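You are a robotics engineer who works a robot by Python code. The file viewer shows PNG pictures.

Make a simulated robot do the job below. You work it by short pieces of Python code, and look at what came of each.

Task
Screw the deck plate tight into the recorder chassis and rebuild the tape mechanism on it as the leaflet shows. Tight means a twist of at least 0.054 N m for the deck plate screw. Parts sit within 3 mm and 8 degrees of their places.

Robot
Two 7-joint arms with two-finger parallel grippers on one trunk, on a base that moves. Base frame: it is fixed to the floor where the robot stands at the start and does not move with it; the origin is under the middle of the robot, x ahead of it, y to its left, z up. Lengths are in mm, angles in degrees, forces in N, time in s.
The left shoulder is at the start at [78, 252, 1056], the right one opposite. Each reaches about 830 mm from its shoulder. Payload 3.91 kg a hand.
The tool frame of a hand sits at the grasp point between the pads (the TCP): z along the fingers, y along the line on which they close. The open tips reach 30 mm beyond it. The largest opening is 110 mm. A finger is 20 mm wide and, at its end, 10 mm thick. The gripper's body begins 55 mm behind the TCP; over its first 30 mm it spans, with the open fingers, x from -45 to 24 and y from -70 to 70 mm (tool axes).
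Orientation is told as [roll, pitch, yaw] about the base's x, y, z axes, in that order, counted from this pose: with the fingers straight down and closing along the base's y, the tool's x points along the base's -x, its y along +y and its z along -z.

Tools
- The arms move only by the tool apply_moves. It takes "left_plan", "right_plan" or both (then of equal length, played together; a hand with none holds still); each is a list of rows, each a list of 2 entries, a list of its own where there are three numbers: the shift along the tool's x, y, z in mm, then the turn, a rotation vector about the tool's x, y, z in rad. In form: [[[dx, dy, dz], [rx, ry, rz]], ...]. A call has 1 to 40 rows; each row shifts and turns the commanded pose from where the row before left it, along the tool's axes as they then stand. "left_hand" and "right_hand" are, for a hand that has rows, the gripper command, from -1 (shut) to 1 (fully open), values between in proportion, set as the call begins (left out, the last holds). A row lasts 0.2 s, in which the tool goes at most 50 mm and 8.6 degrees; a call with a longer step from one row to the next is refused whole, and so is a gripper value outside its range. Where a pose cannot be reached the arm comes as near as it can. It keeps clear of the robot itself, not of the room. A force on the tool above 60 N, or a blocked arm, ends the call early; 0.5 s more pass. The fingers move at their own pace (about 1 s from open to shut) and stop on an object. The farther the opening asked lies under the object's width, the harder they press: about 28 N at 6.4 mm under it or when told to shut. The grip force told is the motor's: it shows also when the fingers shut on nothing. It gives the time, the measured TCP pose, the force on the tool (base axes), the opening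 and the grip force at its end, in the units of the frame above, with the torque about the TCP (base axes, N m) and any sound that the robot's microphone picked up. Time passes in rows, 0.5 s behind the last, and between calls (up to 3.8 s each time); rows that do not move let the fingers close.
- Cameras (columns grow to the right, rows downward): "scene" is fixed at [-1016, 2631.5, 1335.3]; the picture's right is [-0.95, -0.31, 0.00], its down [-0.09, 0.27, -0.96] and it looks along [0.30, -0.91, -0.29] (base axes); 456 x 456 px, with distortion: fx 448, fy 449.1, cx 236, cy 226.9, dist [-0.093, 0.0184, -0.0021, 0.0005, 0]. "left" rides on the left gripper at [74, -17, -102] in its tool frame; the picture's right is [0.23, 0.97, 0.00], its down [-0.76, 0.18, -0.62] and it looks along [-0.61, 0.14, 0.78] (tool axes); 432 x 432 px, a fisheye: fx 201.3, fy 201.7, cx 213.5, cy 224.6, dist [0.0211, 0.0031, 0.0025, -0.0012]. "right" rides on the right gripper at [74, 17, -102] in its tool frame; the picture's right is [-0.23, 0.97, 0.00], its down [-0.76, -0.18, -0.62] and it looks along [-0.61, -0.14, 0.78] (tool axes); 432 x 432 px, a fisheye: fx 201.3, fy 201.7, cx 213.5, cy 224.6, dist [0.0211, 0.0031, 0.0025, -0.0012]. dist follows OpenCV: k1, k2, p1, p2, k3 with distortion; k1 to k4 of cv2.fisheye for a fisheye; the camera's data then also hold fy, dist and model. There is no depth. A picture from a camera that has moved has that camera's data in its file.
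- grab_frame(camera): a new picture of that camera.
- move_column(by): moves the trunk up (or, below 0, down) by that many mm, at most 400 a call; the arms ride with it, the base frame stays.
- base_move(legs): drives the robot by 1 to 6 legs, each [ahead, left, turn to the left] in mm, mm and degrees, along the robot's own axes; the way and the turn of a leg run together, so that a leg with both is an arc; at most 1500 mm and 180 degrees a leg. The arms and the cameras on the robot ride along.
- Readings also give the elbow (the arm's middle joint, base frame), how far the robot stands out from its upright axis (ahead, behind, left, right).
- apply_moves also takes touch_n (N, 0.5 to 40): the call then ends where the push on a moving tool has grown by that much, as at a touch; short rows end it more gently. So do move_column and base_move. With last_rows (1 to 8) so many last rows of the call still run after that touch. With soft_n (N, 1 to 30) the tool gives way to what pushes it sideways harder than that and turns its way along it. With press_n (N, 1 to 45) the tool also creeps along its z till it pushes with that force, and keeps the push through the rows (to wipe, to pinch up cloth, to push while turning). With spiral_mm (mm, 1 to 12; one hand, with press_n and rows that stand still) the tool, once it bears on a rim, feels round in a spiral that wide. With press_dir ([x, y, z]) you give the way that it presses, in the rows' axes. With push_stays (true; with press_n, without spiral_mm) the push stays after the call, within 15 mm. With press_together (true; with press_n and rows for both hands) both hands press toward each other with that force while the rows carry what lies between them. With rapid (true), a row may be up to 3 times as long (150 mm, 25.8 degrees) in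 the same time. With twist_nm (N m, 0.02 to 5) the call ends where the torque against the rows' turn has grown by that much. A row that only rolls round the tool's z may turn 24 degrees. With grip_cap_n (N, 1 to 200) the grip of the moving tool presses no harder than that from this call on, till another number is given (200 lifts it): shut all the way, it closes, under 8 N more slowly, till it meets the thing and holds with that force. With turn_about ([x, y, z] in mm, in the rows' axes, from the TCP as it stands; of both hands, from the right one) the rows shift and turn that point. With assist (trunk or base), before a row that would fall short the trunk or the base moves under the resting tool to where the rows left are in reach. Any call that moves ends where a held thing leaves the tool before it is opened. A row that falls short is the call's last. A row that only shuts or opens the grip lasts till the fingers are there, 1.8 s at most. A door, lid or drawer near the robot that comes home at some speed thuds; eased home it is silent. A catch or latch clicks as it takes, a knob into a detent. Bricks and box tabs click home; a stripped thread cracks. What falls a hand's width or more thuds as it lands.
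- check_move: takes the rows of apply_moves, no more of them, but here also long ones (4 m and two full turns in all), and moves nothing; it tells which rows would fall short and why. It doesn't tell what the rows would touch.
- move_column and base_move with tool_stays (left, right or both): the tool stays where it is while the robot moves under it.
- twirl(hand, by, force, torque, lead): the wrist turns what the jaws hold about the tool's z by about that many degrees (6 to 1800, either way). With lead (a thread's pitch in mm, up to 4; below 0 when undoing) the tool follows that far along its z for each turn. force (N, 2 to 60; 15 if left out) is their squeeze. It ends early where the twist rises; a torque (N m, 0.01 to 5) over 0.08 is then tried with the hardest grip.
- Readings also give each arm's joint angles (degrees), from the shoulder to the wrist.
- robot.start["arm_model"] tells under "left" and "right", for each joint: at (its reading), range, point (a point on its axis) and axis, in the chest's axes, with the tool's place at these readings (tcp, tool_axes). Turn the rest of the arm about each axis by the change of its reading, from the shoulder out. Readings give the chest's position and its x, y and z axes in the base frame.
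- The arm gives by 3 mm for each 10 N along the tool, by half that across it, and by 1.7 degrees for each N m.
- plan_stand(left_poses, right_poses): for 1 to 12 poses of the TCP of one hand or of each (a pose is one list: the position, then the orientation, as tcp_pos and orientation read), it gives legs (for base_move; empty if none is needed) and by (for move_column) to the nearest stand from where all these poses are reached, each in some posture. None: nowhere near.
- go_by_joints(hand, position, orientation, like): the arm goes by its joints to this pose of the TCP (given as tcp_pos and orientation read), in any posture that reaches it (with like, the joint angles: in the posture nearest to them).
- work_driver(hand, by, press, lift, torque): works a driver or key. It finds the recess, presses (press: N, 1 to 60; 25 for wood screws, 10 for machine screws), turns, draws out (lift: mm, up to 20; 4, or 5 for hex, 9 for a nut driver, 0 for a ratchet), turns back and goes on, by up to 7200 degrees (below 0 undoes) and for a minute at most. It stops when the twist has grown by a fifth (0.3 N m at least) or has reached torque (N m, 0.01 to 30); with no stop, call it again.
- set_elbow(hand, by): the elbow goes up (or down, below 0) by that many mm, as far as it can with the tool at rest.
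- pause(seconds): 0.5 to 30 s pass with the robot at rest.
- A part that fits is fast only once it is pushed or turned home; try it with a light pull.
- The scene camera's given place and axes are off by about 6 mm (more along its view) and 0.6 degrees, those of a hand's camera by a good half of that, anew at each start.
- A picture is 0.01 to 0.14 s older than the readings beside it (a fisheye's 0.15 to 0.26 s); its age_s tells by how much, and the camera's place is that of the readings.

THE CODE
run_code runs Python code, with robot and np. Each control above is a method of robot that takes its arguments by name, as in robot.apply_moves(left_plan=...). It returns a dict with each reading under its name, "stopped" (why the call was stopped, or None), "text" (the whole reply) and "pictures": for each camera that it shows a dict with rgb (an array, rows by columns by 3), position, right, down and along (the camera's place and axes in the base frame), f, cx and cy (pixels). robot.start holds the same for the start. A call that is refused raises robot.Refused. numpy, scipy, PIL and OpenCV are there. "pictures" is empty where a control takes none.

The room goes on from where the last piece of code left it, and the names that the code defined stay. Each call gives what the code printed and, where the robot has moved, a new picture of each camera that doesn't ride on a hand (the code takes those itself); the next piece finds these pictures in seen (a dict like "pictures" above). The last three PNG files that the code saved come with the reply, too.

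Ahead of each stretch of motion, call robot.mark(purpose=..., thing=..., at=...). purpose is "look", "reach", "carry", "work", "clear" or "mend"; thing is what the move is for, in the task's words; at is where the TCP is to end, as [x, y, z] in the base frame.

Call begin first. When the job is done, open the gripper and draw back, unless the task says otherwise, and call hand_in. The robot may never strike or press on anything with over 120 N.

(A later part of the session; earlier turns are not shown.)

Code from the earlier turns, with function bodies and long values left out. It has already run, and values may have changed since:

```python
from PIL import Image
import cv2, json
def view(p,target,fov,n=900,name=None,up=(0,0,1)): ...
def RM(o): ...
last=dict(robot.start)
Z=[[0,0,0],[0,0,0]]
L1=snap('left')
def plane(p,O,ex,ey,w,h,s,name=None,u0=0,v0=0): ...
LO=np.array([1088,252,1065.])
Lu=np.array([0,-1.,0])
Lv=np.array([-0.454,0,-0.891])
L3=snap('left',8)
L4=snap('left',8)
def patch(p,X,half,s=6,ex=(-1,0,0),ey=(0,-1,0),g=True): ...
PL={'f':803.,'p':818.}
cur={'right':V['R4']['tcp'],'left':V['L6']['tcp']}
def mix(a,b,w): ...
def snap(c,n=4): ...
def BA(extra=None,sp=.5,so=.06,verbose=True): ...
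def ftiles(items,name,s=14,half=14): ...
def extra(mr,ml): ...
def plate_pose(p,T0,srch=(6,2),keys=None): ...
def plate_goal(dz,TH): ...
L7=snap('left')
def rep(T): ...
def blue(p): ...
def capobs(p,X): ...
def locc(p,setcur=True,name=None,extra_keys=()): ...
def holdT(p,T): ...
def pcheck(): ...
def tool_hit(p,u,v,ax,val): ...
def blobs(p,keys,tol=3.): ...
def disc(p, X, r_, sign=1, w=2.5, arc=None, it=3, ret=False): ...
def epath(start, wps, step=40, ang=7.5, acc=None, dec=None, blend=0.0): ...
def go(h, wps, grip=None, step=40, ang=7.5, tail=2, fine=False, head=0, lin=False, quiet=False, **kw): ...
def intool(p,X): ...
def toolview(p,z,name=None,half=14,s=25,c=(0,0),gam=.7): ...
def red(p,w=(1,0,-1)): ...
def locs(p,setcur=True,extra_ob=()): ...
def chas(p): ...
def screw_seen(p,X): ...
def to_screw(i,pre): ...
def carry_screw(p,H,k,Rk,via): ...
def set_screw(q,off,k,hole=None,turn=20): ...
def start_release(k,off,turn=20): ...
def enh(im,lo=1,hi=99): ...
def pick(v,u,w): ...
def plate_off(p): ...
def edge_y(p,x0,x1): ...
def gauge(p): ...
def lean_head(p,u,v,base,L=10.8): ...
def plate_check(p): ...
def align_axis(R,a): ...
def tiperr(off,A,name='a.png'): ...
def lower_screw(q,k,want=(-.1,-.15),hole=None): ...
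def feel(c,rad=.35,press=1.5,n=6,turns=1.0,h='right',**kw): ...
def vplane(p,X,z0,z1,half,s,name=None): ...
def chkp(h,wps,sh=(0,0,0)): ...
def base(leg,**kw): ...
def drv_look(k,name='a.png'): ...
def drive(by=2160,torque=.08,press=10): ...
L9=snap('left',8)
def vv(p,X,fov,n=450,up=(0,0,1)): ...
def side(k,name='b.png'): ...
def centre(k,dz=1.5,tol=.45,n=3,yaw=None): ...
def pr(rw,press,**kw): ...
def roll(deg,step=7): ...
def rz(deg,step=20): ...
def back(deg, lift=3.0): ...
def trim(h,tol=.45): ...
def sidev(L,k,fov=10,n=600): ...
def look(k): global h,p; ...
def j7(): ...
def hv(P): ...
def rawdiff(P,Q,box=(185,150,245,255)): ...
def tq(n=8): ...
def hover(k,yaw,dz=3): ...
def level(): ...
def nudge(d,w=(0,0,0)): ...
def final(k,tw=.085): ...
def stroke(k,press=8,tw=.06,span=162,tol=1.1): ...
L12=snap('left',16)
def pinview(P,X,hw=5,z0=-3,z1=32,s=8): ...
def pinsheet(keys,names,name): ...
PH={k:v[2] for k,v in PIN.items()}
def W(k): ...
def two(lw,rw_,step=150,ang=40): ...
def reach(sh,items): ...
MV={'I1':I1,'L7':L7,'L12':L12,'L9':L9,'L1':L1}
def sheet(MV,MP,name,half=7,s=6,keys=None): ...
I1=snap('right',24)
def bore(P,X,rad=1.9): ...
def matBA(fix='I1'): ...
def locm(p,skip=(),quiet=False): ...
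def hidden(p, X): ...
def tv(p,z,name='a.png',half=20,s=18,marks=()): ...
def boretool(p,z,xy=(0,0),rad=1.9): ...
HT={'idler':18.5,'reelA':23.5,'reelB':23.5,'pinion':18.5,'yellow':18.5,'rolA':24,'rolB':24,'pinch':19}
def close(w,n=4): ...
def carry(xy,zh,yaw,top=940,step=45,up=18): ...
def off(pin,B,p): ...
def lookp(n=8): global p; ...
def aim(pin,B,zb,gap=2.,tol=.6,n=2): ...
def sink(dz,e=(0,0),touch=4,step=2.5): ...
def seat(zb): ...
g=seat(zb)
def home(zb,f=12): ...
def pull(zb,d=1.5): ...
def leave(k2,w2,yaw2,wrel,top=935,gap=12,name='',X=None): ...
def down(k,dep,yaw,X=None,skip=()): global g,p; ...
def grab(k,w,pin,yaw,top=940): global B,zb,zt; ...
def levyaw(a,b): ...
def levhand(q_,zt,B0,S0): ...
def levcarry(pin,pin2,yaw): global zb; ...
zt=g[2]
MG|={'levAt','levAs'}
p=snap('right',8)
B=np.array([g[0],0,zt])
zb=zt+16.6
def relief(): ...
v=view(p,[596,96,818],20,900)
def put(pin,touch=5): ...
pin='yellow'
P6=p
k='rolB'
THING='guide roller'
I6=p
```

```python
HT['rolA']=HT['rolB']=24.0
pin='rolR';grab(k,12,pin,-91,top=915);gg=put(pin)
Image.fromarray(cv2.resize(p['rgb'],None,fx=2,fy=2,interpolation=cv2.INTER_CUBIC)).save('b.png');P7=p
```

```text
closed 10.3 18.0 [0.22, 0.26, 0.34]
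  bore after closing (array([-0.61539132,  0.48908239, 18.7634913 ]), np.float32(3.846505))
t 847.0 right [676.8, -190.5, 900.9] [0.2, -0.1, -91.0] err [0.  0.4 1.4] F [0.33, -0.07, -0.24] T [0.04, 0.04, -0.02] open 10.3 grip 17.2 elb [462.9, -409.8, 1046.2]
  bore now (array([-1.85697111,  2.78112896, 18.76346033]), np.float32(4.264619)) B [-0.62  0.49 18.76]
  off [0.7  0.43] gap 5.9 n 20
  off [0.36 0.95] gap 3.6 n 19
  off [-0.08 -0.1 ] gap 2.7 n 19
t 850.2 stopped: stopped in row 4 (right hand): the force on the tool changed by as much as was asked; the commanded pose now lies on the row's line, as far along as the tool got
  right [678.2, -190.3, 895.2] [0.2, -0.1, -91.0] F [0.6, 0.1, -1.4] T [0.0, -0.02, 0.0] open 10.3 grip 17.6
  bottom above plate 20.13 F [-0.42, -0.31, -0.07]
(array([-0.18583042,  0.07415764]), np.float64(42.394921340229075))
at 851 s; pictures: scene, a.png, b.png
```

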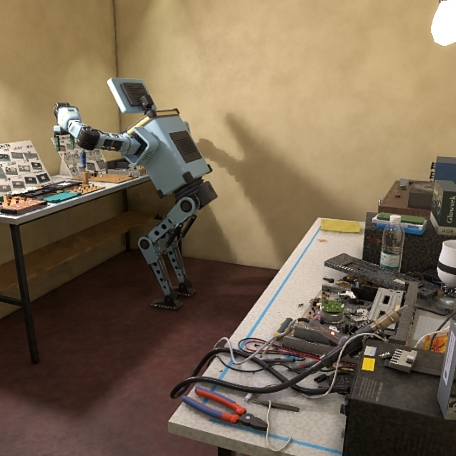

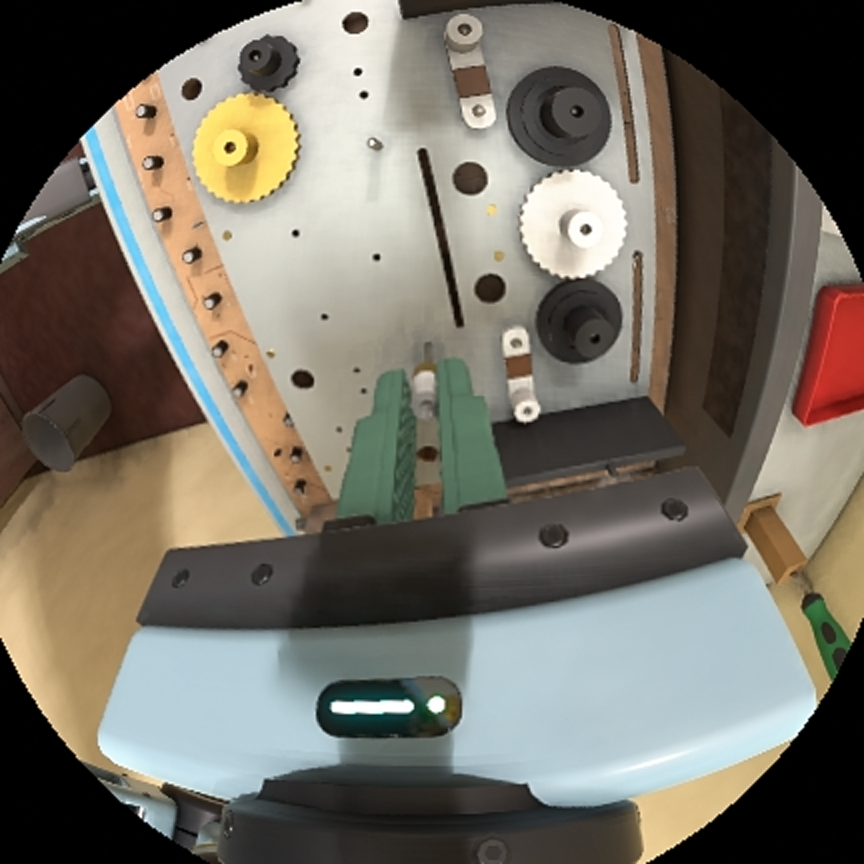

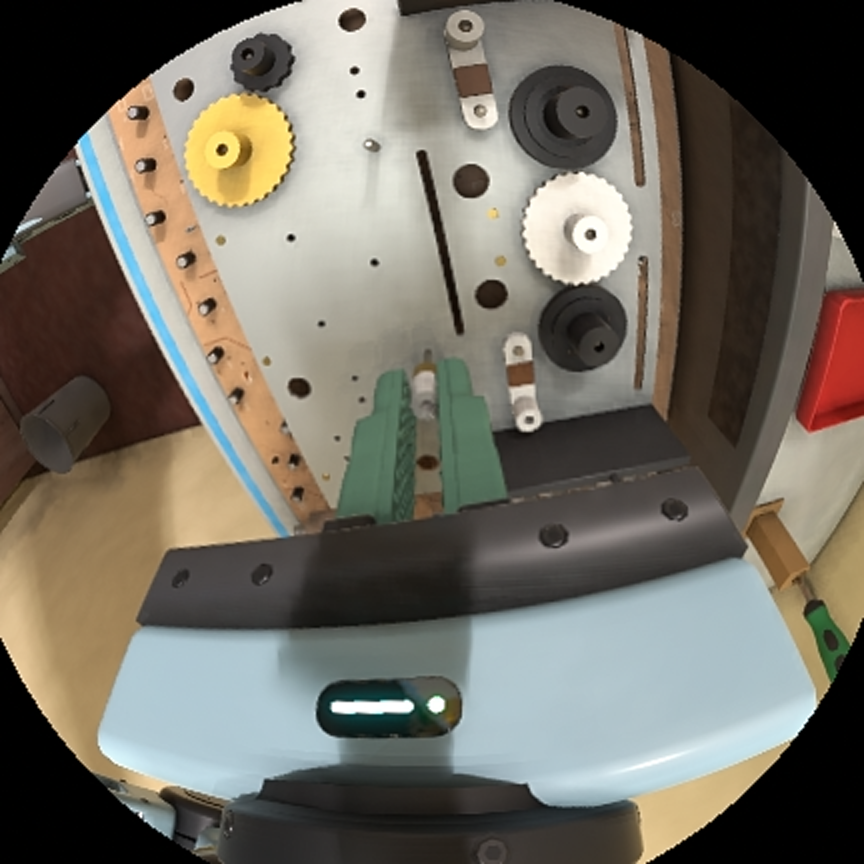

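```python
p=lookp(16)
def ring(p,items,z,name,half=22,s=20):
    t,R=p['tcp'];im=enh(toolview(p,z,half=half,s=s)).copy();m=im.shape[0]//2;c=R.T@(p['position']-t)
    for (x,y,zz,rad) in items:
        f=(z-c[2])/(zz-c[2]);X=c[0]+(x-c[0])*f;Y=c[1]+(y-c[1])*f
        cv2.circle(im,(int((m-Y*s)*16),int((m+X*s)*16)),int(rad*f*s*16),(255,0,0),1,cv2.LINE_AA,4)
    if name:Image.fromarray(im).save(name)
    return im
pb_=intool(p,np.r_[W(pin),PL['s']])
ring(p,[(B[0],0,zt,6.1),(B[0],0,zt,2),(B[0],0,zt+16,6.1),(B[0],0,zb,5.5),(*pb_,1.8)],zt+14,'a.png')
Image.fromarray(enh(toolview(p,zt+14,half=22,s=20))).save('b.png')
ring(I6,[(-.6,-1.04,zt,6.1),(-.6,-1.04,zt+16,6.1),(-.6,-1.04,zb,5.5)],zt+14,'c.png')
```

```text
at 851 s; pictures: a.png, b.png, c.png
```

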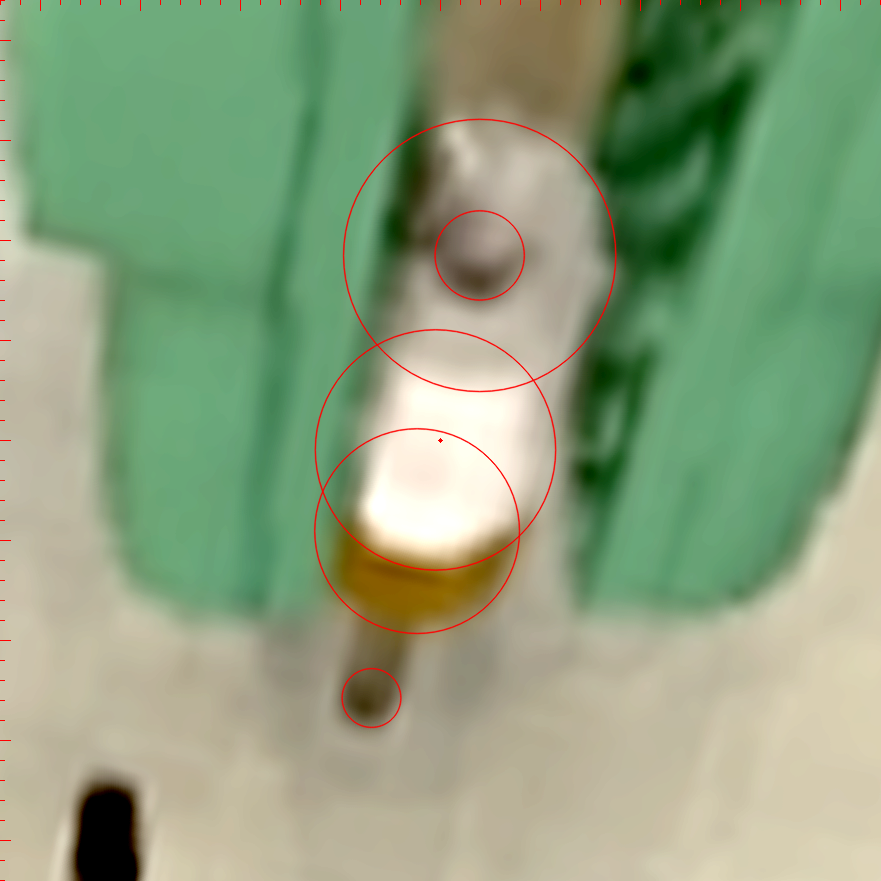

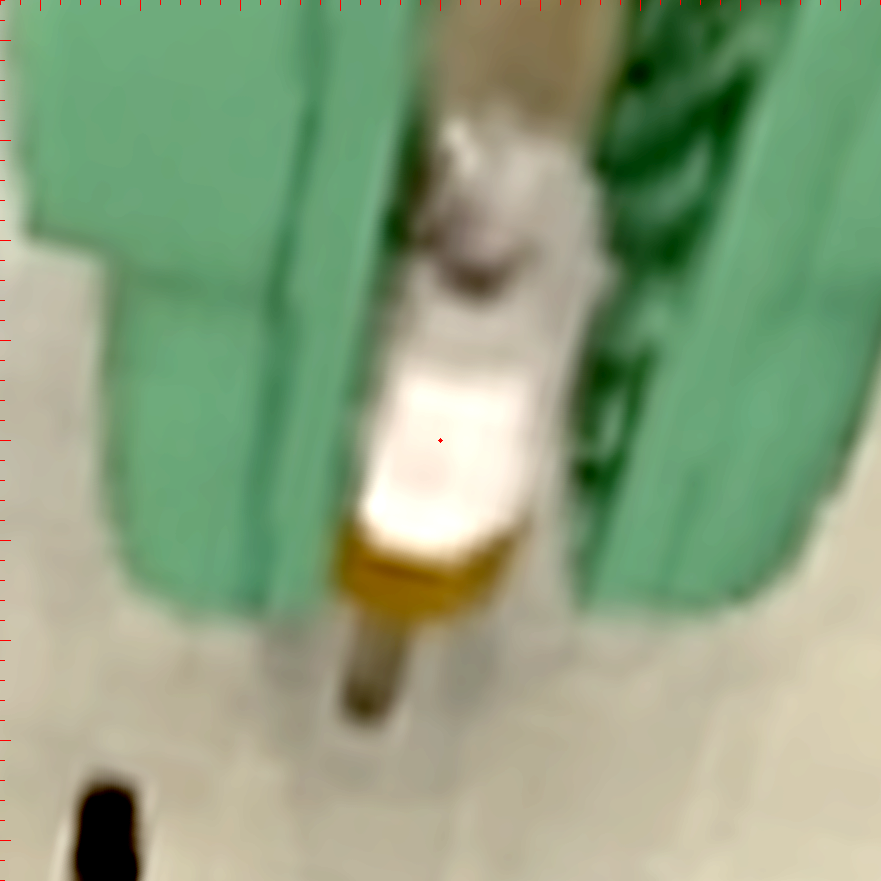

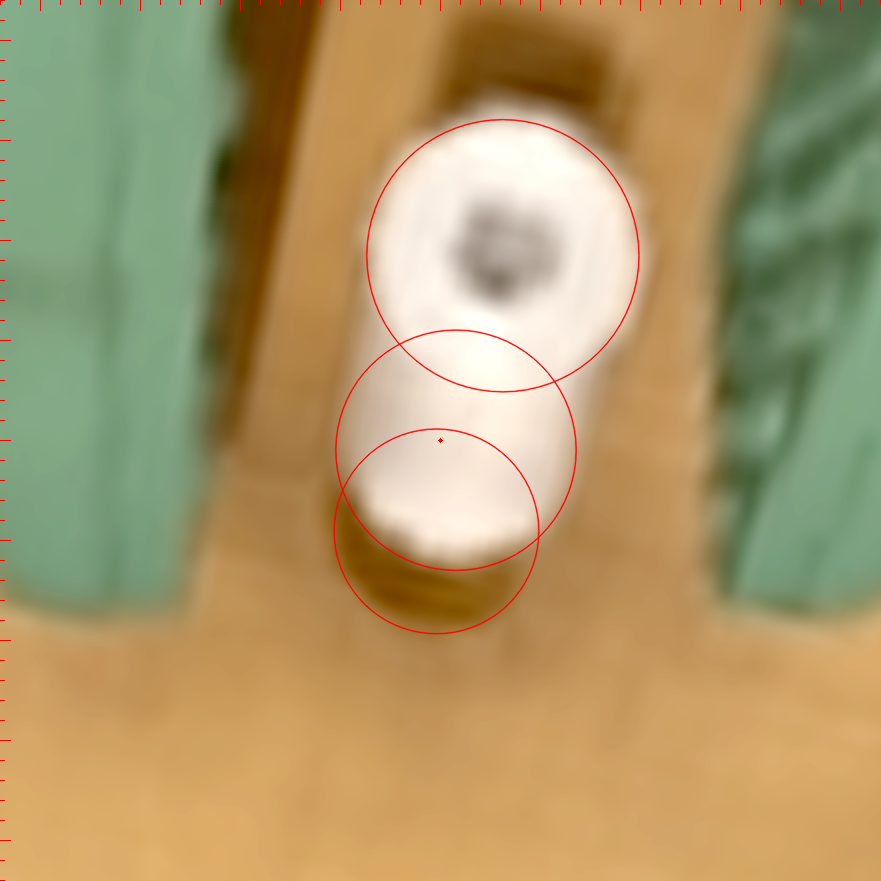

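```python
B=np.array([-.8,0,zt])
def slide(c,press=1.5,rad=0,**kw):
    c=np.array(c,float);n=max(1,int(np.ceil(np.linalg.norm(c)/.25)))
    rw=[[[float(c[0]/n),float(c[1]/n),0],[0,0,0]]]*n+[Z]*3
    r=pr(rw,press,**kw);return seat(zb)
gg=slide([0.05,.75]);print(off(pin,B,p))
```

```text
t 852.5 stopped: None
  right [677.7, -191.2, 890.0] [0.2, -0.1, -91.0] F [-0.6, 0.2, 0.3] T [0.02, -0.01, 0.0] open 10.3 grip 17.2
  mean [0.18, 0.12, 0.04] j7 -38.4
  bottom above plate 16.17 F [-0.24, -0.13, -0.25]
(array([-0.35589053, -0.50786292]), np.float64(38.42964109655944))
at 853 s; pictures: scene
```

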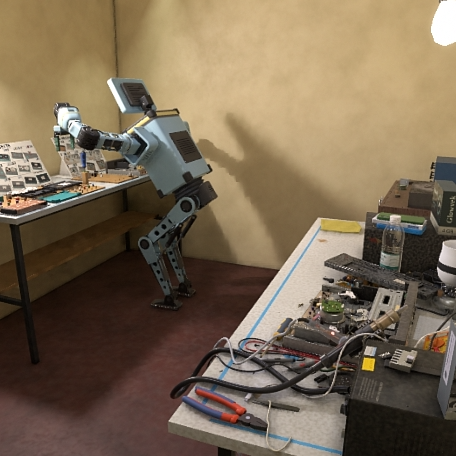

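```python
sink(gg+1.2,touch=6);gg=seat(zb)
if gg<1.2:
    k='rolA'
    leave(k,24,-90,19,top=925,name='guide roller')
    MV['I7']=snap('right',12);I7=MV['I7']
    down(k,13,-90);I8=p
    v=view(I7,[835,165,818],40,1000);Image.fromarray(enh(v['rgb'])).save('b.png')
    Image.fromarray(cv2.resize(I8['rgb'],None,fx=2,fy=2,interpolation=cv2.INTER_CUBIC)).save('c.png')
```

```text
t 854.8 stopped: None
  right [678.6, -190.1, 874.3] [0.2, -0.1, -91.0] F [-0.2, 0.3, 2.2] T [0.02, 0.05, 0.0] open 10.3 grip 17.3
  bottom above plate 0.34 F [-0.17, 0.33, 2.68]
t 860.7 right [807.5, 127.1, 869.8] [-0.1, -0.3, -90.1] err [-0.2  1.2 -3.2] F [0.16, -0.28, 0.07] T [-0.03, 0.01, 0.03] open 23.5 grip 0.1 elb [678.7, -153.3, 1026.1]
locm ['rolA', 'pinch'] d [ 0.33 -0.7   0.2 ] tcp [808.29 125.84 869.87] [ -0.1   -0.35 -90.01]
  hover [ 0.3  -0.53 39.28]
locm ['rolA', 'pinch'] d [ 0.11  0.68 -0.18] tcp [807.38 125.88 847.98] [ -0.28   0.12 -89.88]
  at grip [-0.02  0.4  17.38] (array([-0.10999388,  0.4282547 , 17.37767196]), np.float32(4.370179)) F [-0.3, -0.09, 0.01]
at 862 s; pictures: scene, a.png, b.png, c.png
```

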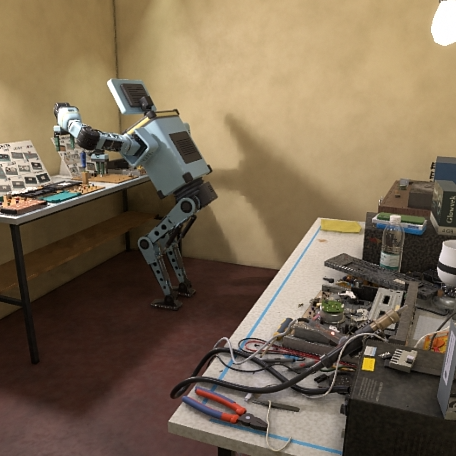

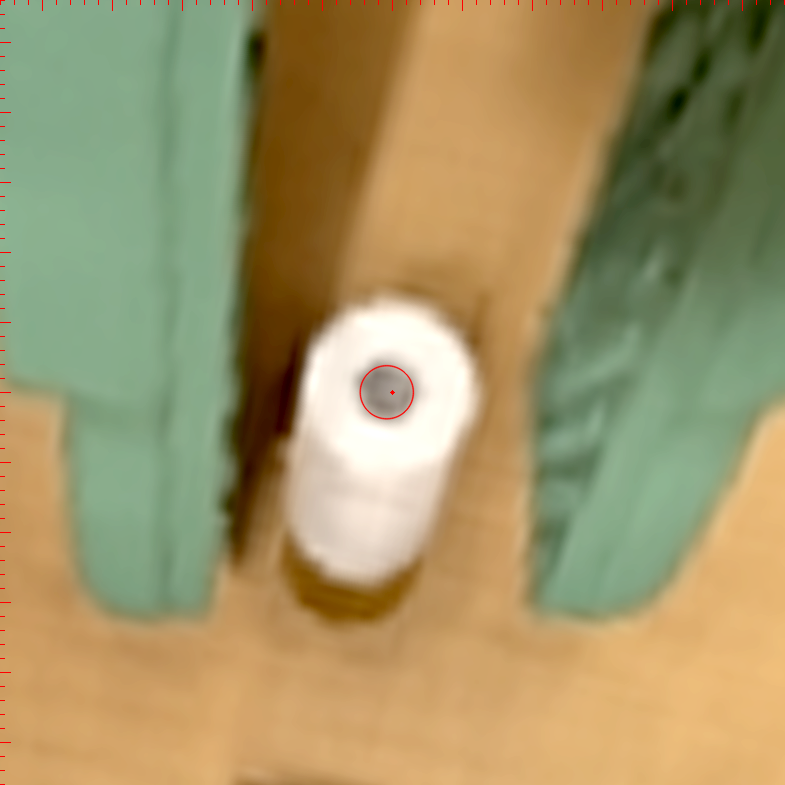

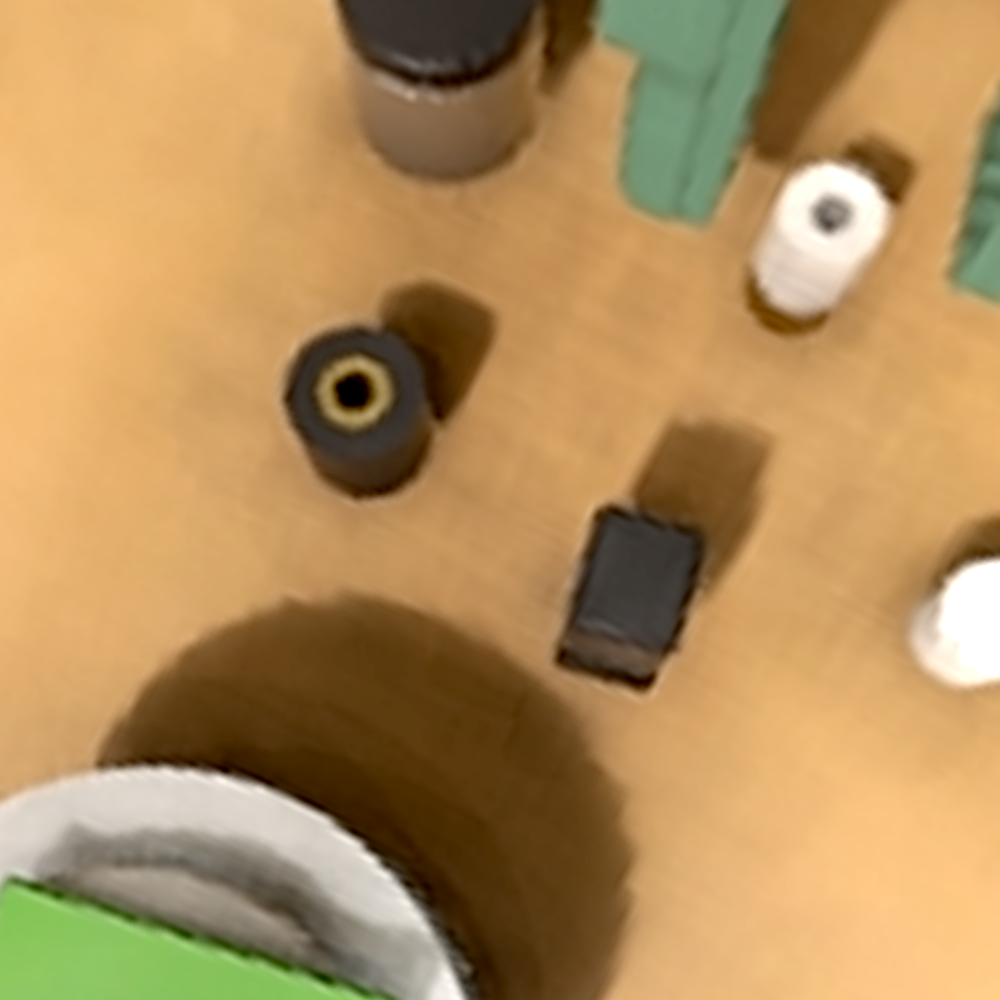

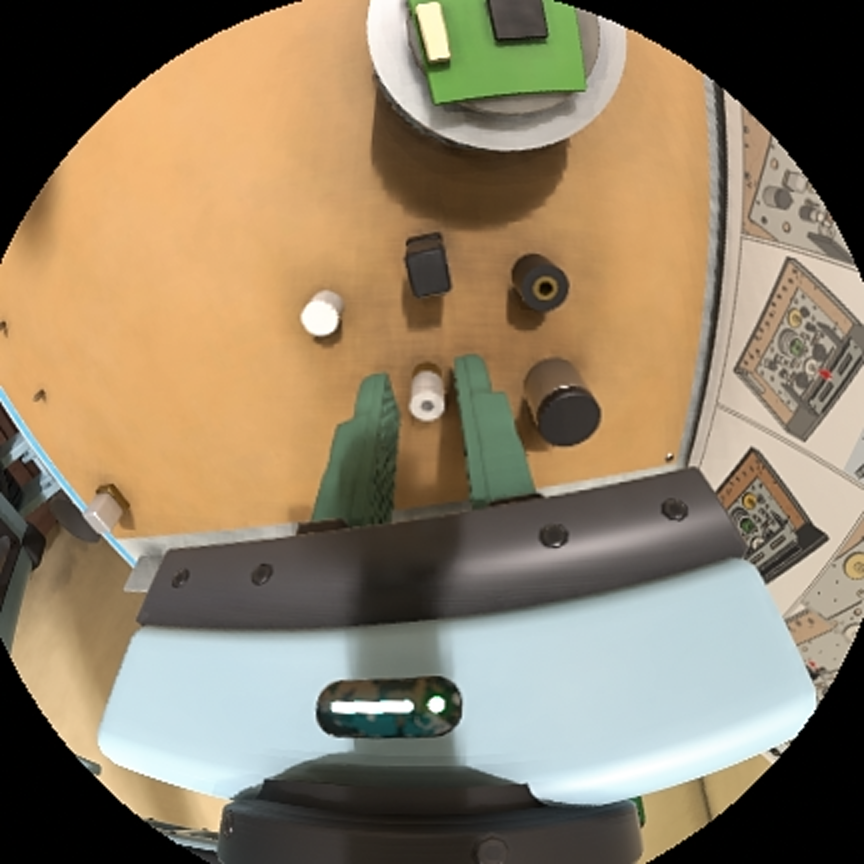

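```python
def grab(k,w,pin,yaw,top=940,bx=None):
    global B,zb,zt
    zt=g[2];close(w);MG.add(k);B=np.array([g[0] if bx is None else bx,0,zt])
    zb=zt+HT[k];Rw=RM([0,0,yaw]);xy=W(pin)-(Rw@B)[:2];zh=PL['s']+PH[pin]+zb+5
    robot.mark(purpose='carry',thing=THING,at=[*xy,PL['s']+zb])
    carry(xy,zh,yaw,top=max(top,zb+893));lookp();print('  bore now',boretool(p,zt,B[:2]),'B',B.round(2))
    Image.fromarray(cv2.resize(p['rgb'],None,fx=2,fy=2,interpolation=cv2.INTER_CUBIC)).save('a.png')
pin='rolL';grab(k,12,pin,-91,top=915,bx=-.2);gg=put(pin)
Image.fromarray(cv2.resize(p['rgb'],None,fx=2,fy=2,interpolation=cv2.INTER_CUBIC)).save('a.png');P8=p
pb_=intool(p,np.r_[W(pin),PL['s']])
ring(p,[(B[0],0,zt,6.1),(B[0],0,zt,2),(B[0],0,zb,5.5),(*pb_,1.8)],zt+14,'b.png')
```

```text
closed 10.6 21.7 [-0.08, -0.01, 0.39]
t 866.3 right [681.7, -102.5, 897.6] [0.0, 0.3, -90.9] err [ 1.  -1.  -1.9] F [-0.36, -0.12, 0.01] T [0.04, 0.01, 0.08] open 10.6 grip 20.9 elb [537.0, -371.0, 1044.3]
  bore now (array([-1.35098226,  2.66748294, 17.37764959]), np.float32(4.4357333)) B [-0.2   0.   17.38]
  off [ 0.44 -0.69] gap 3.4 n 22
  off [-0.23  0.48] gap 2.4 n 19
t 869.5 stopped: None
  right [679.9, -102.6, 872.5] [0.0, 0.3, -90.9] F [0.8, 0.2, 0.4] T [-0.01, -0.01, 0.0] open 10.6 grip 21.5
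  bottom above plate -0.47 F [-0.1, -0.13, 0.94]
(array([-0.30925234,  0.33536154]), np.float64(20.40472086406311))
at 870 s; pictures: scene, a.png, b.png
```

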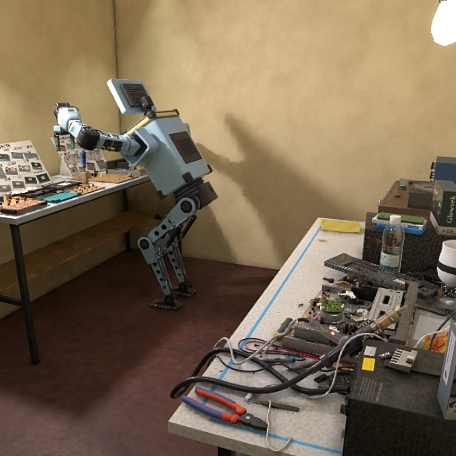

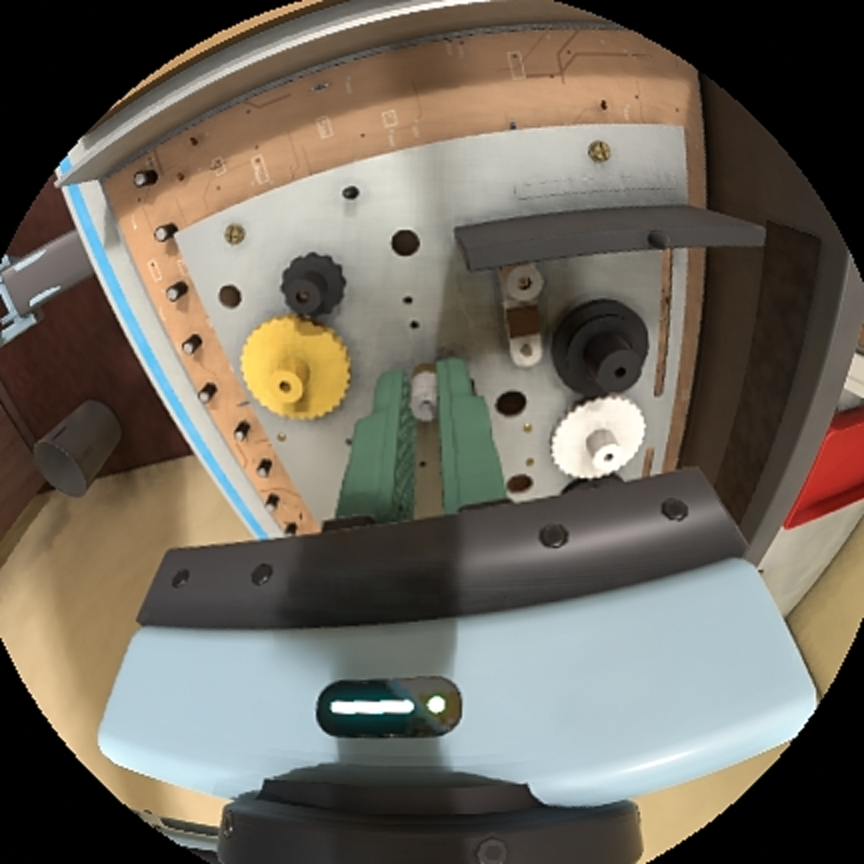

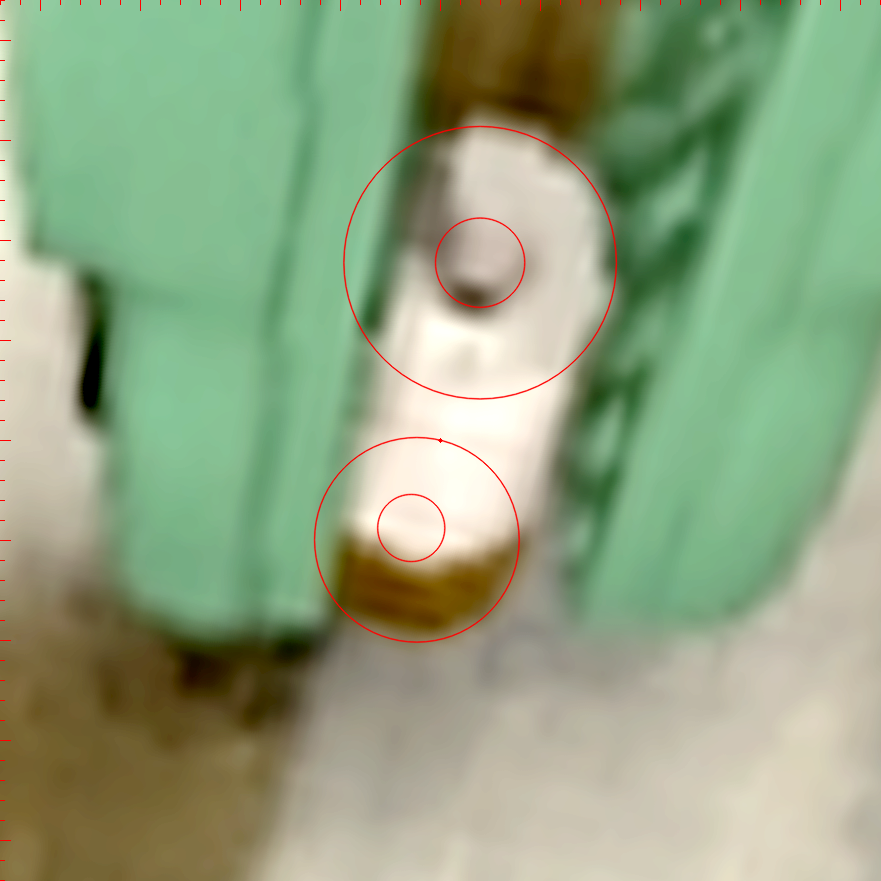

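```python
def lf(P,u0,v0,w,h,s):
    return enh(plane(P,LO,np.array(Lu),np.array(Lv),w,h,s,None,u0,v0))
a=lf(L3,150,95,180,115,7.5);Image.fromarray(a).save('a.png')
a=lf(L4,150,95,270,115,5.2);Image.fromarray(a).save('b.png')
ims=[enh(view(P,[820.5,171,817],fov,450,up=(0,0,1))['rgb']) for P,fov in ((I1,12),(I7,16),(I8,18),(L7,9),(L12,9),(L9,9))]
Image.fromarray(np.vstack([np.hstack(ims[:3]),np.hstack(ims[3:])])).save('c.png')
```

```text
at 870 s; pictures: a.png, b.png, c.png
```

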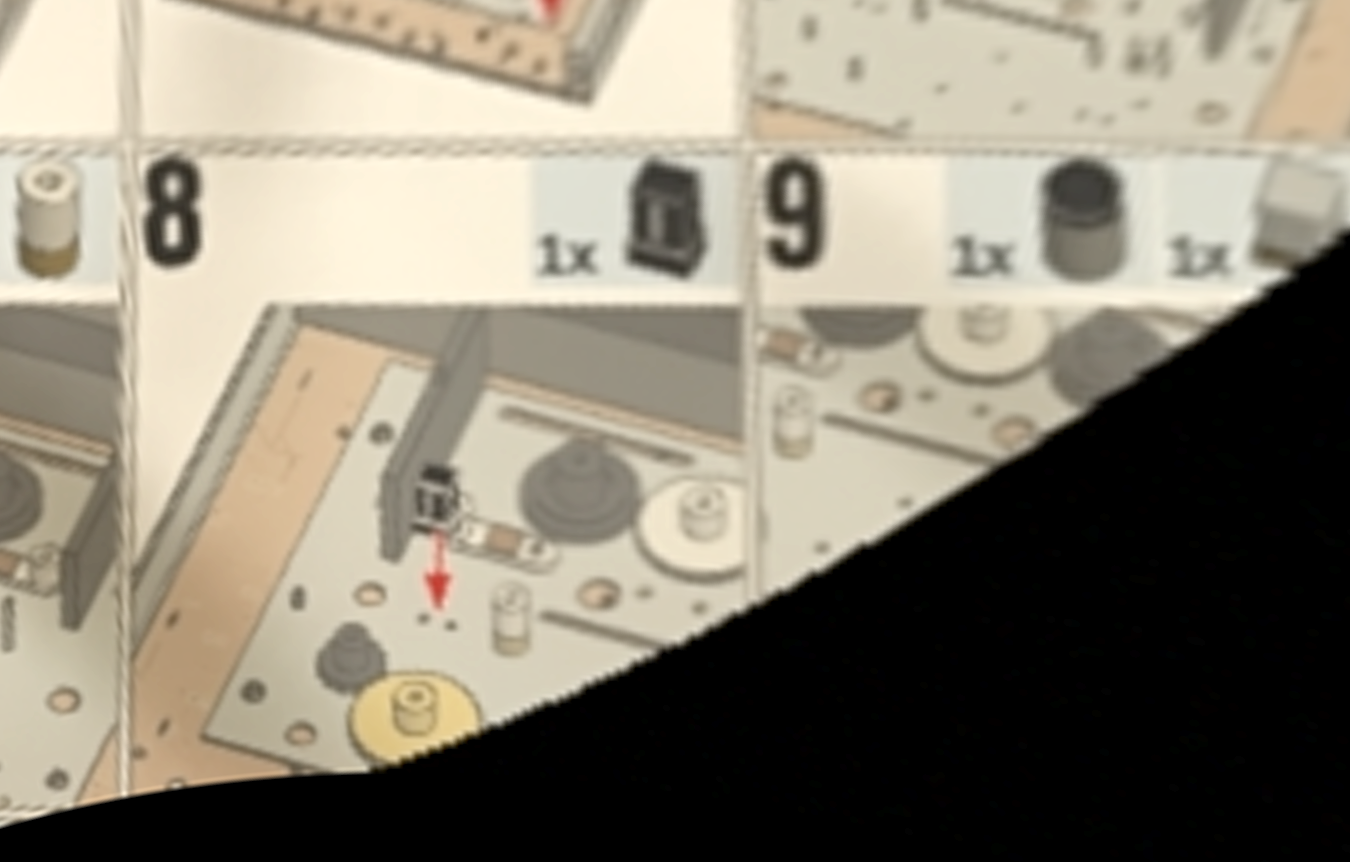

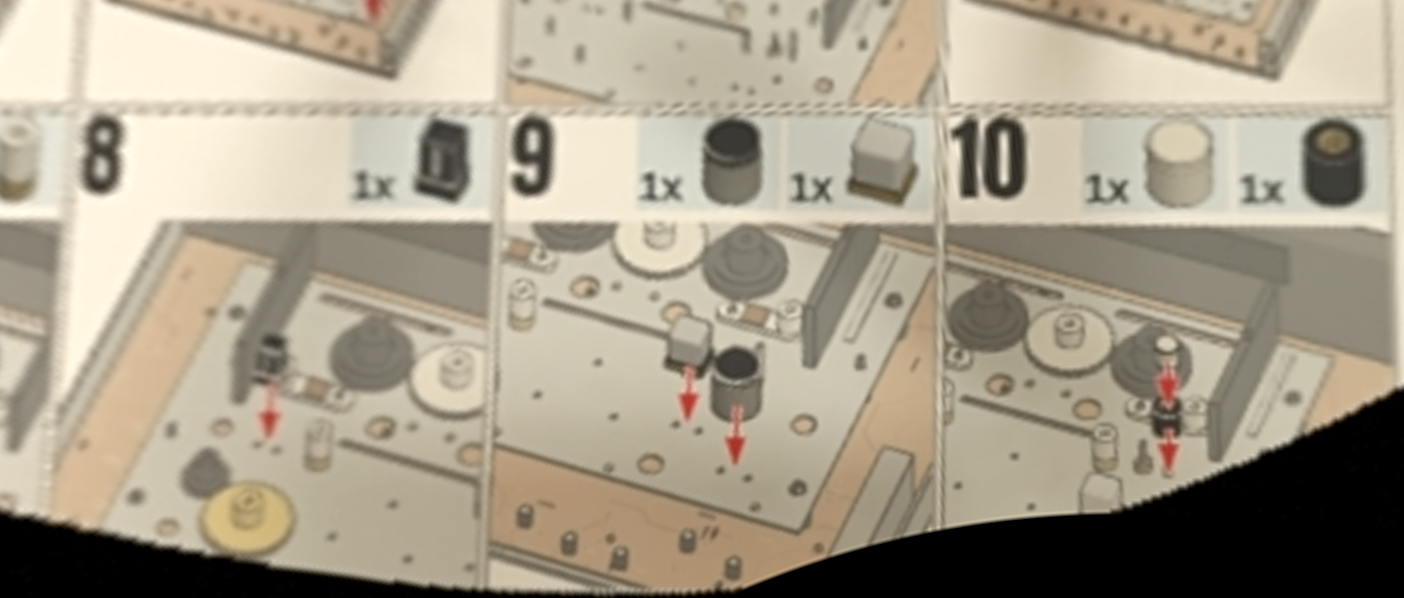

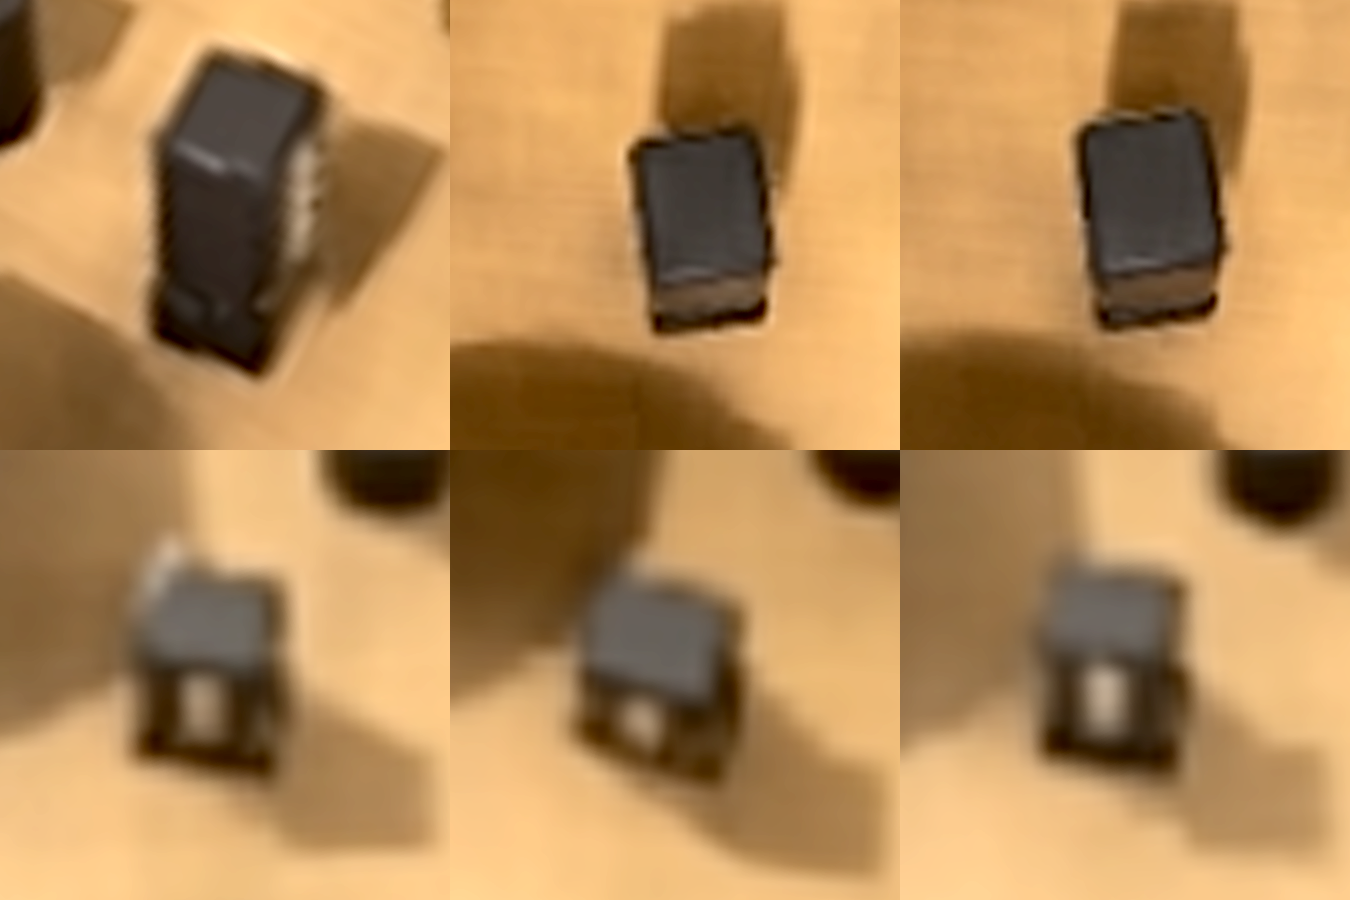

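```python
locm(I7,quiet=True) if False else None
cur['right']=P8['tcp']
def multi(X,views,half=14,s=15,name=None,rect=None,circ=None):
    ims=[]
    for P in views:
        im,_=patch(P,X,half,s,g=False);im=enh(im).copy();m=im.shape[0]//2
        for kk in range(-int(half),int(half)+1):
            a=int(m+kk*s);l=10 if kk%5==0 else 4;cv2.line(im,(a,0),(a,l),(255,0,0),1);cv2.line(im,(0,a),(l,a),(255,0,0),1)
        cv2.circle(im,(m,m),2,(255,0,0),-1)
        if rect:
            wx,wy,an=rect;c_,s_=np.cos(np.radians(an)),np.sin(np.radians(an));pts=[(c_*a*wx/2-s_*b*wy/2,s_*a*wx/2+c_*b*wy/2) for a,b in((1,1),(1,-1),(-1,-1),(-1,1))]
            cv2.polylines(im,[np.array([((m-y*s)*16,(m-x*s)*16) for x,y in pts]).astype(np.int32)],True,(255,0,0),1,cv2.LINE_AA,4)
        if circ:cv2.circle(im,(m*16,m*16),int(circ*s*16),(255,0,0),1,cv2.LINE_AA,4)
        ims.append(im)
    im=np.hstack(ims)
    if name:Image.fromarray(im).save(name)
    return im
a=multi([819.8,172,829],[I7,I8,I1],rect=(10,14,-2))
b=multi([778.5,162.5,818],[I7,I8,L12],circ=6.5)
c=multi([856.5,111,835],[I7,I8,L12],circ=11.5)
Image.fromarray(np.vstack([a,b,c])).save('a.png')
a=multi([596,96,827],[P6,I8,L1],half=18,s=12,rect=(15,17,-2))
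b=multi([596,96,809],[P6,I8,L1],half=18,s=12,rect=(18,20,-2))
Image.fromarray(np.vstack([a,b])).save('b.png')
```

```text
at 870 s; pictures: a.png, b.png
```

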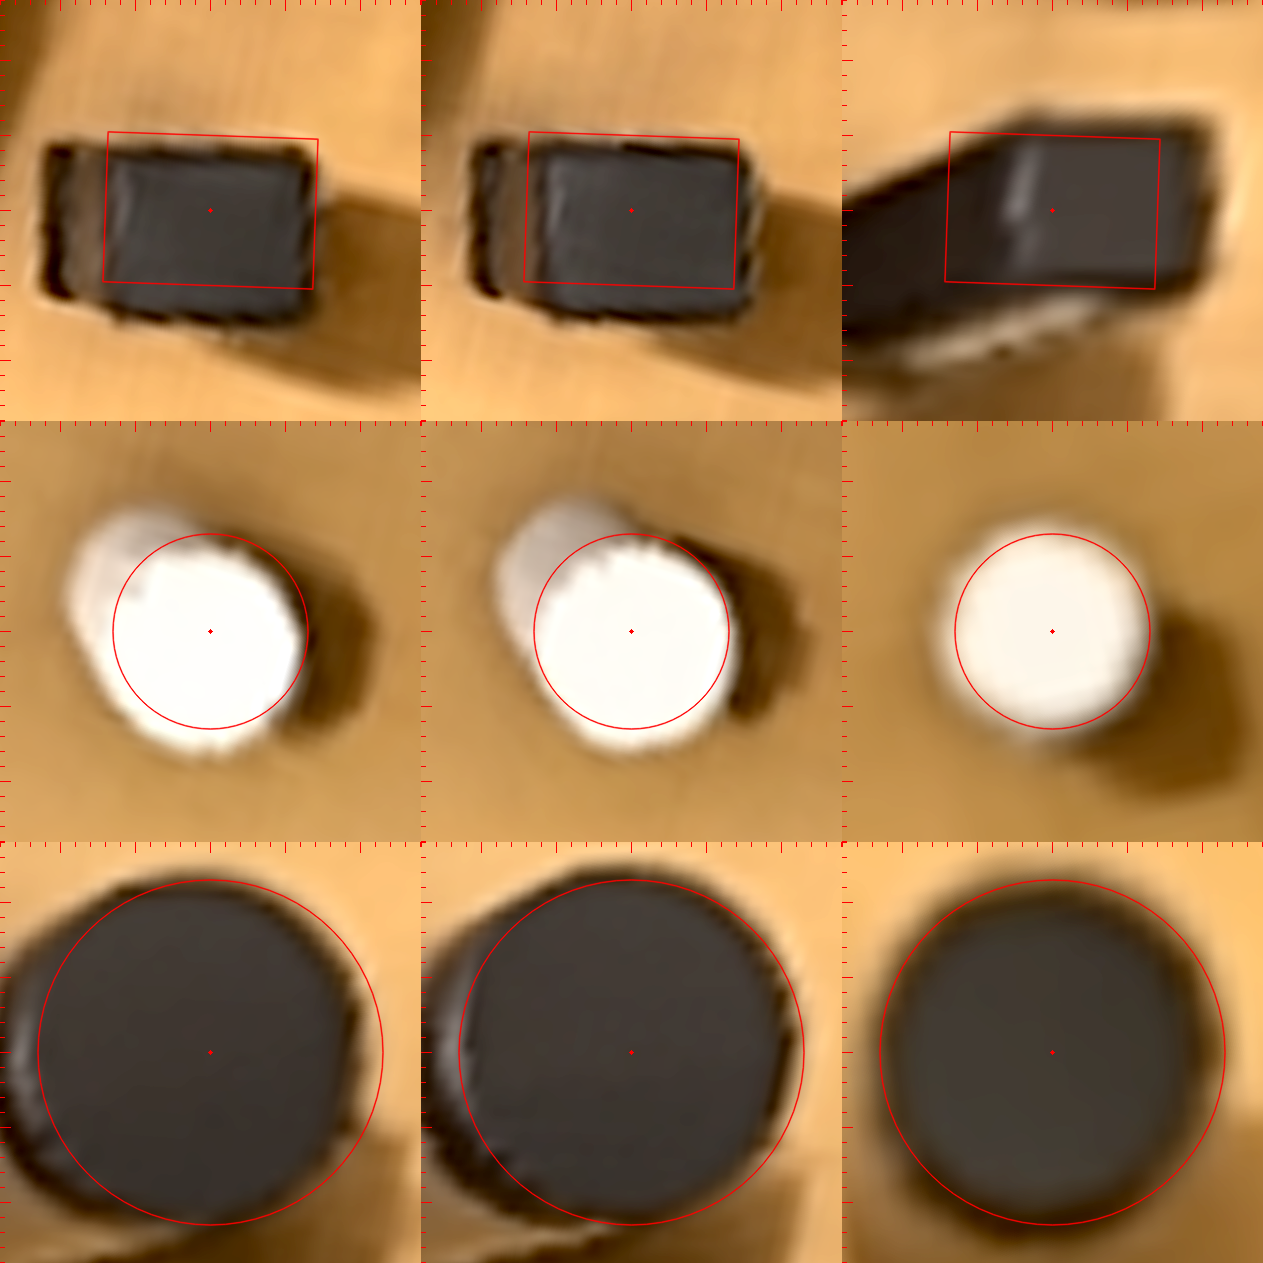

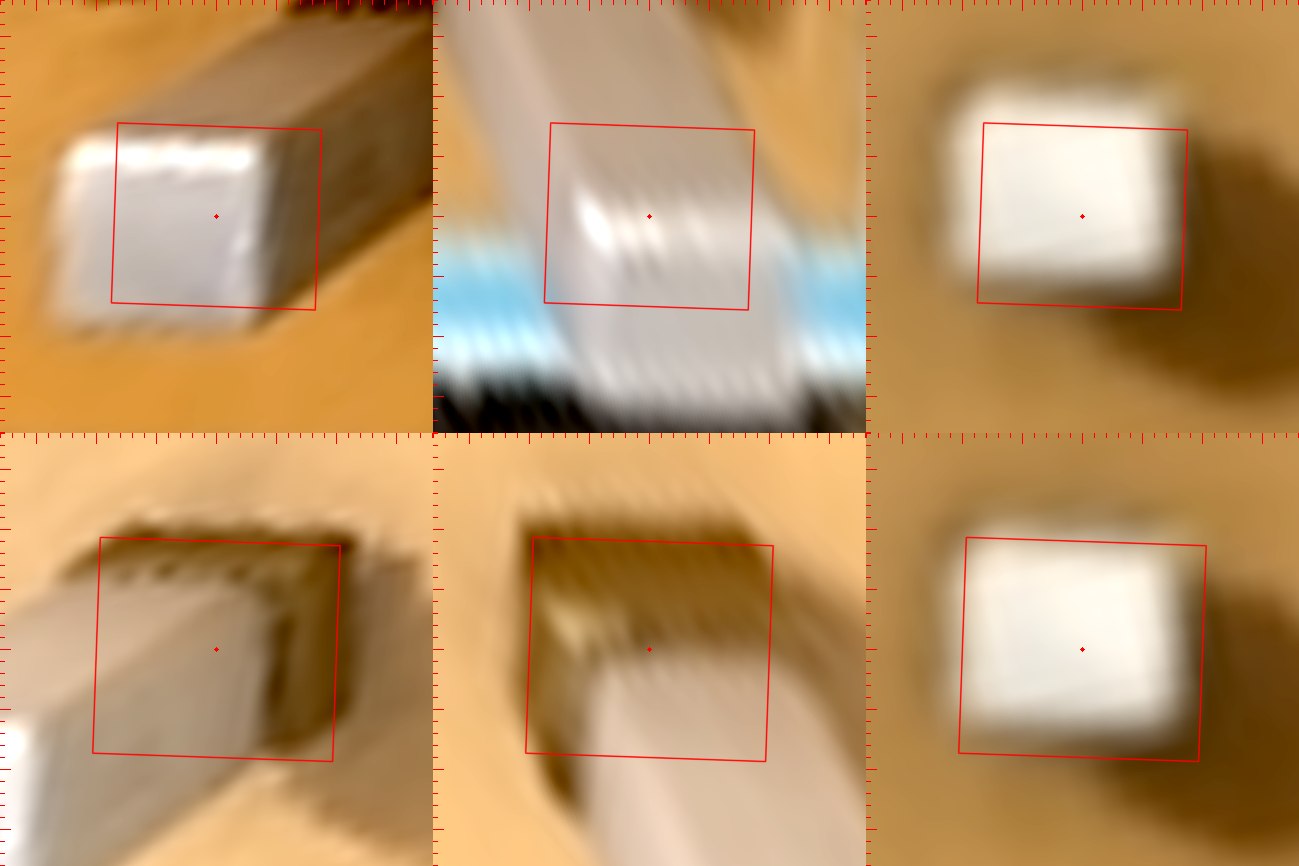

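```python
EX=np.array([818.4,171.9,833.2]);k='erase'
leave(k,25,-91.2,19,top=925,name='erase head',X=EX,gap=10);THING='erase head'
I9=snap('right',12);locm(I9)
a=multi(EX,[I9,I8,I1],rect=(11.5,13.5,-1.2))
b=multi(EX*[1,1,0]+[0,0,807],[I9,I8,I1],rect=(12,16,-1.2))
Image.fromarray(np.vstack([a,b])).save('a.png')
```

```text
t 874.8 right [819.1, 173.6, 873.2] [0.2, -0.4, -91.4] err [ 0.7  1.7 -0.4] F [-0.07, -0.16, -0.07] T [0.01, 0.01, 0.02] open 24.9 grip 0.1 elb [687.4, -103.2, 1039.2]
locm ['pinch'] d [ 0.21 -0.03  0.02] tcp [819.66 173.   872.67] [  0.28  -0.35 -91.37]
at 875 s; pictures: scene, a.png
```

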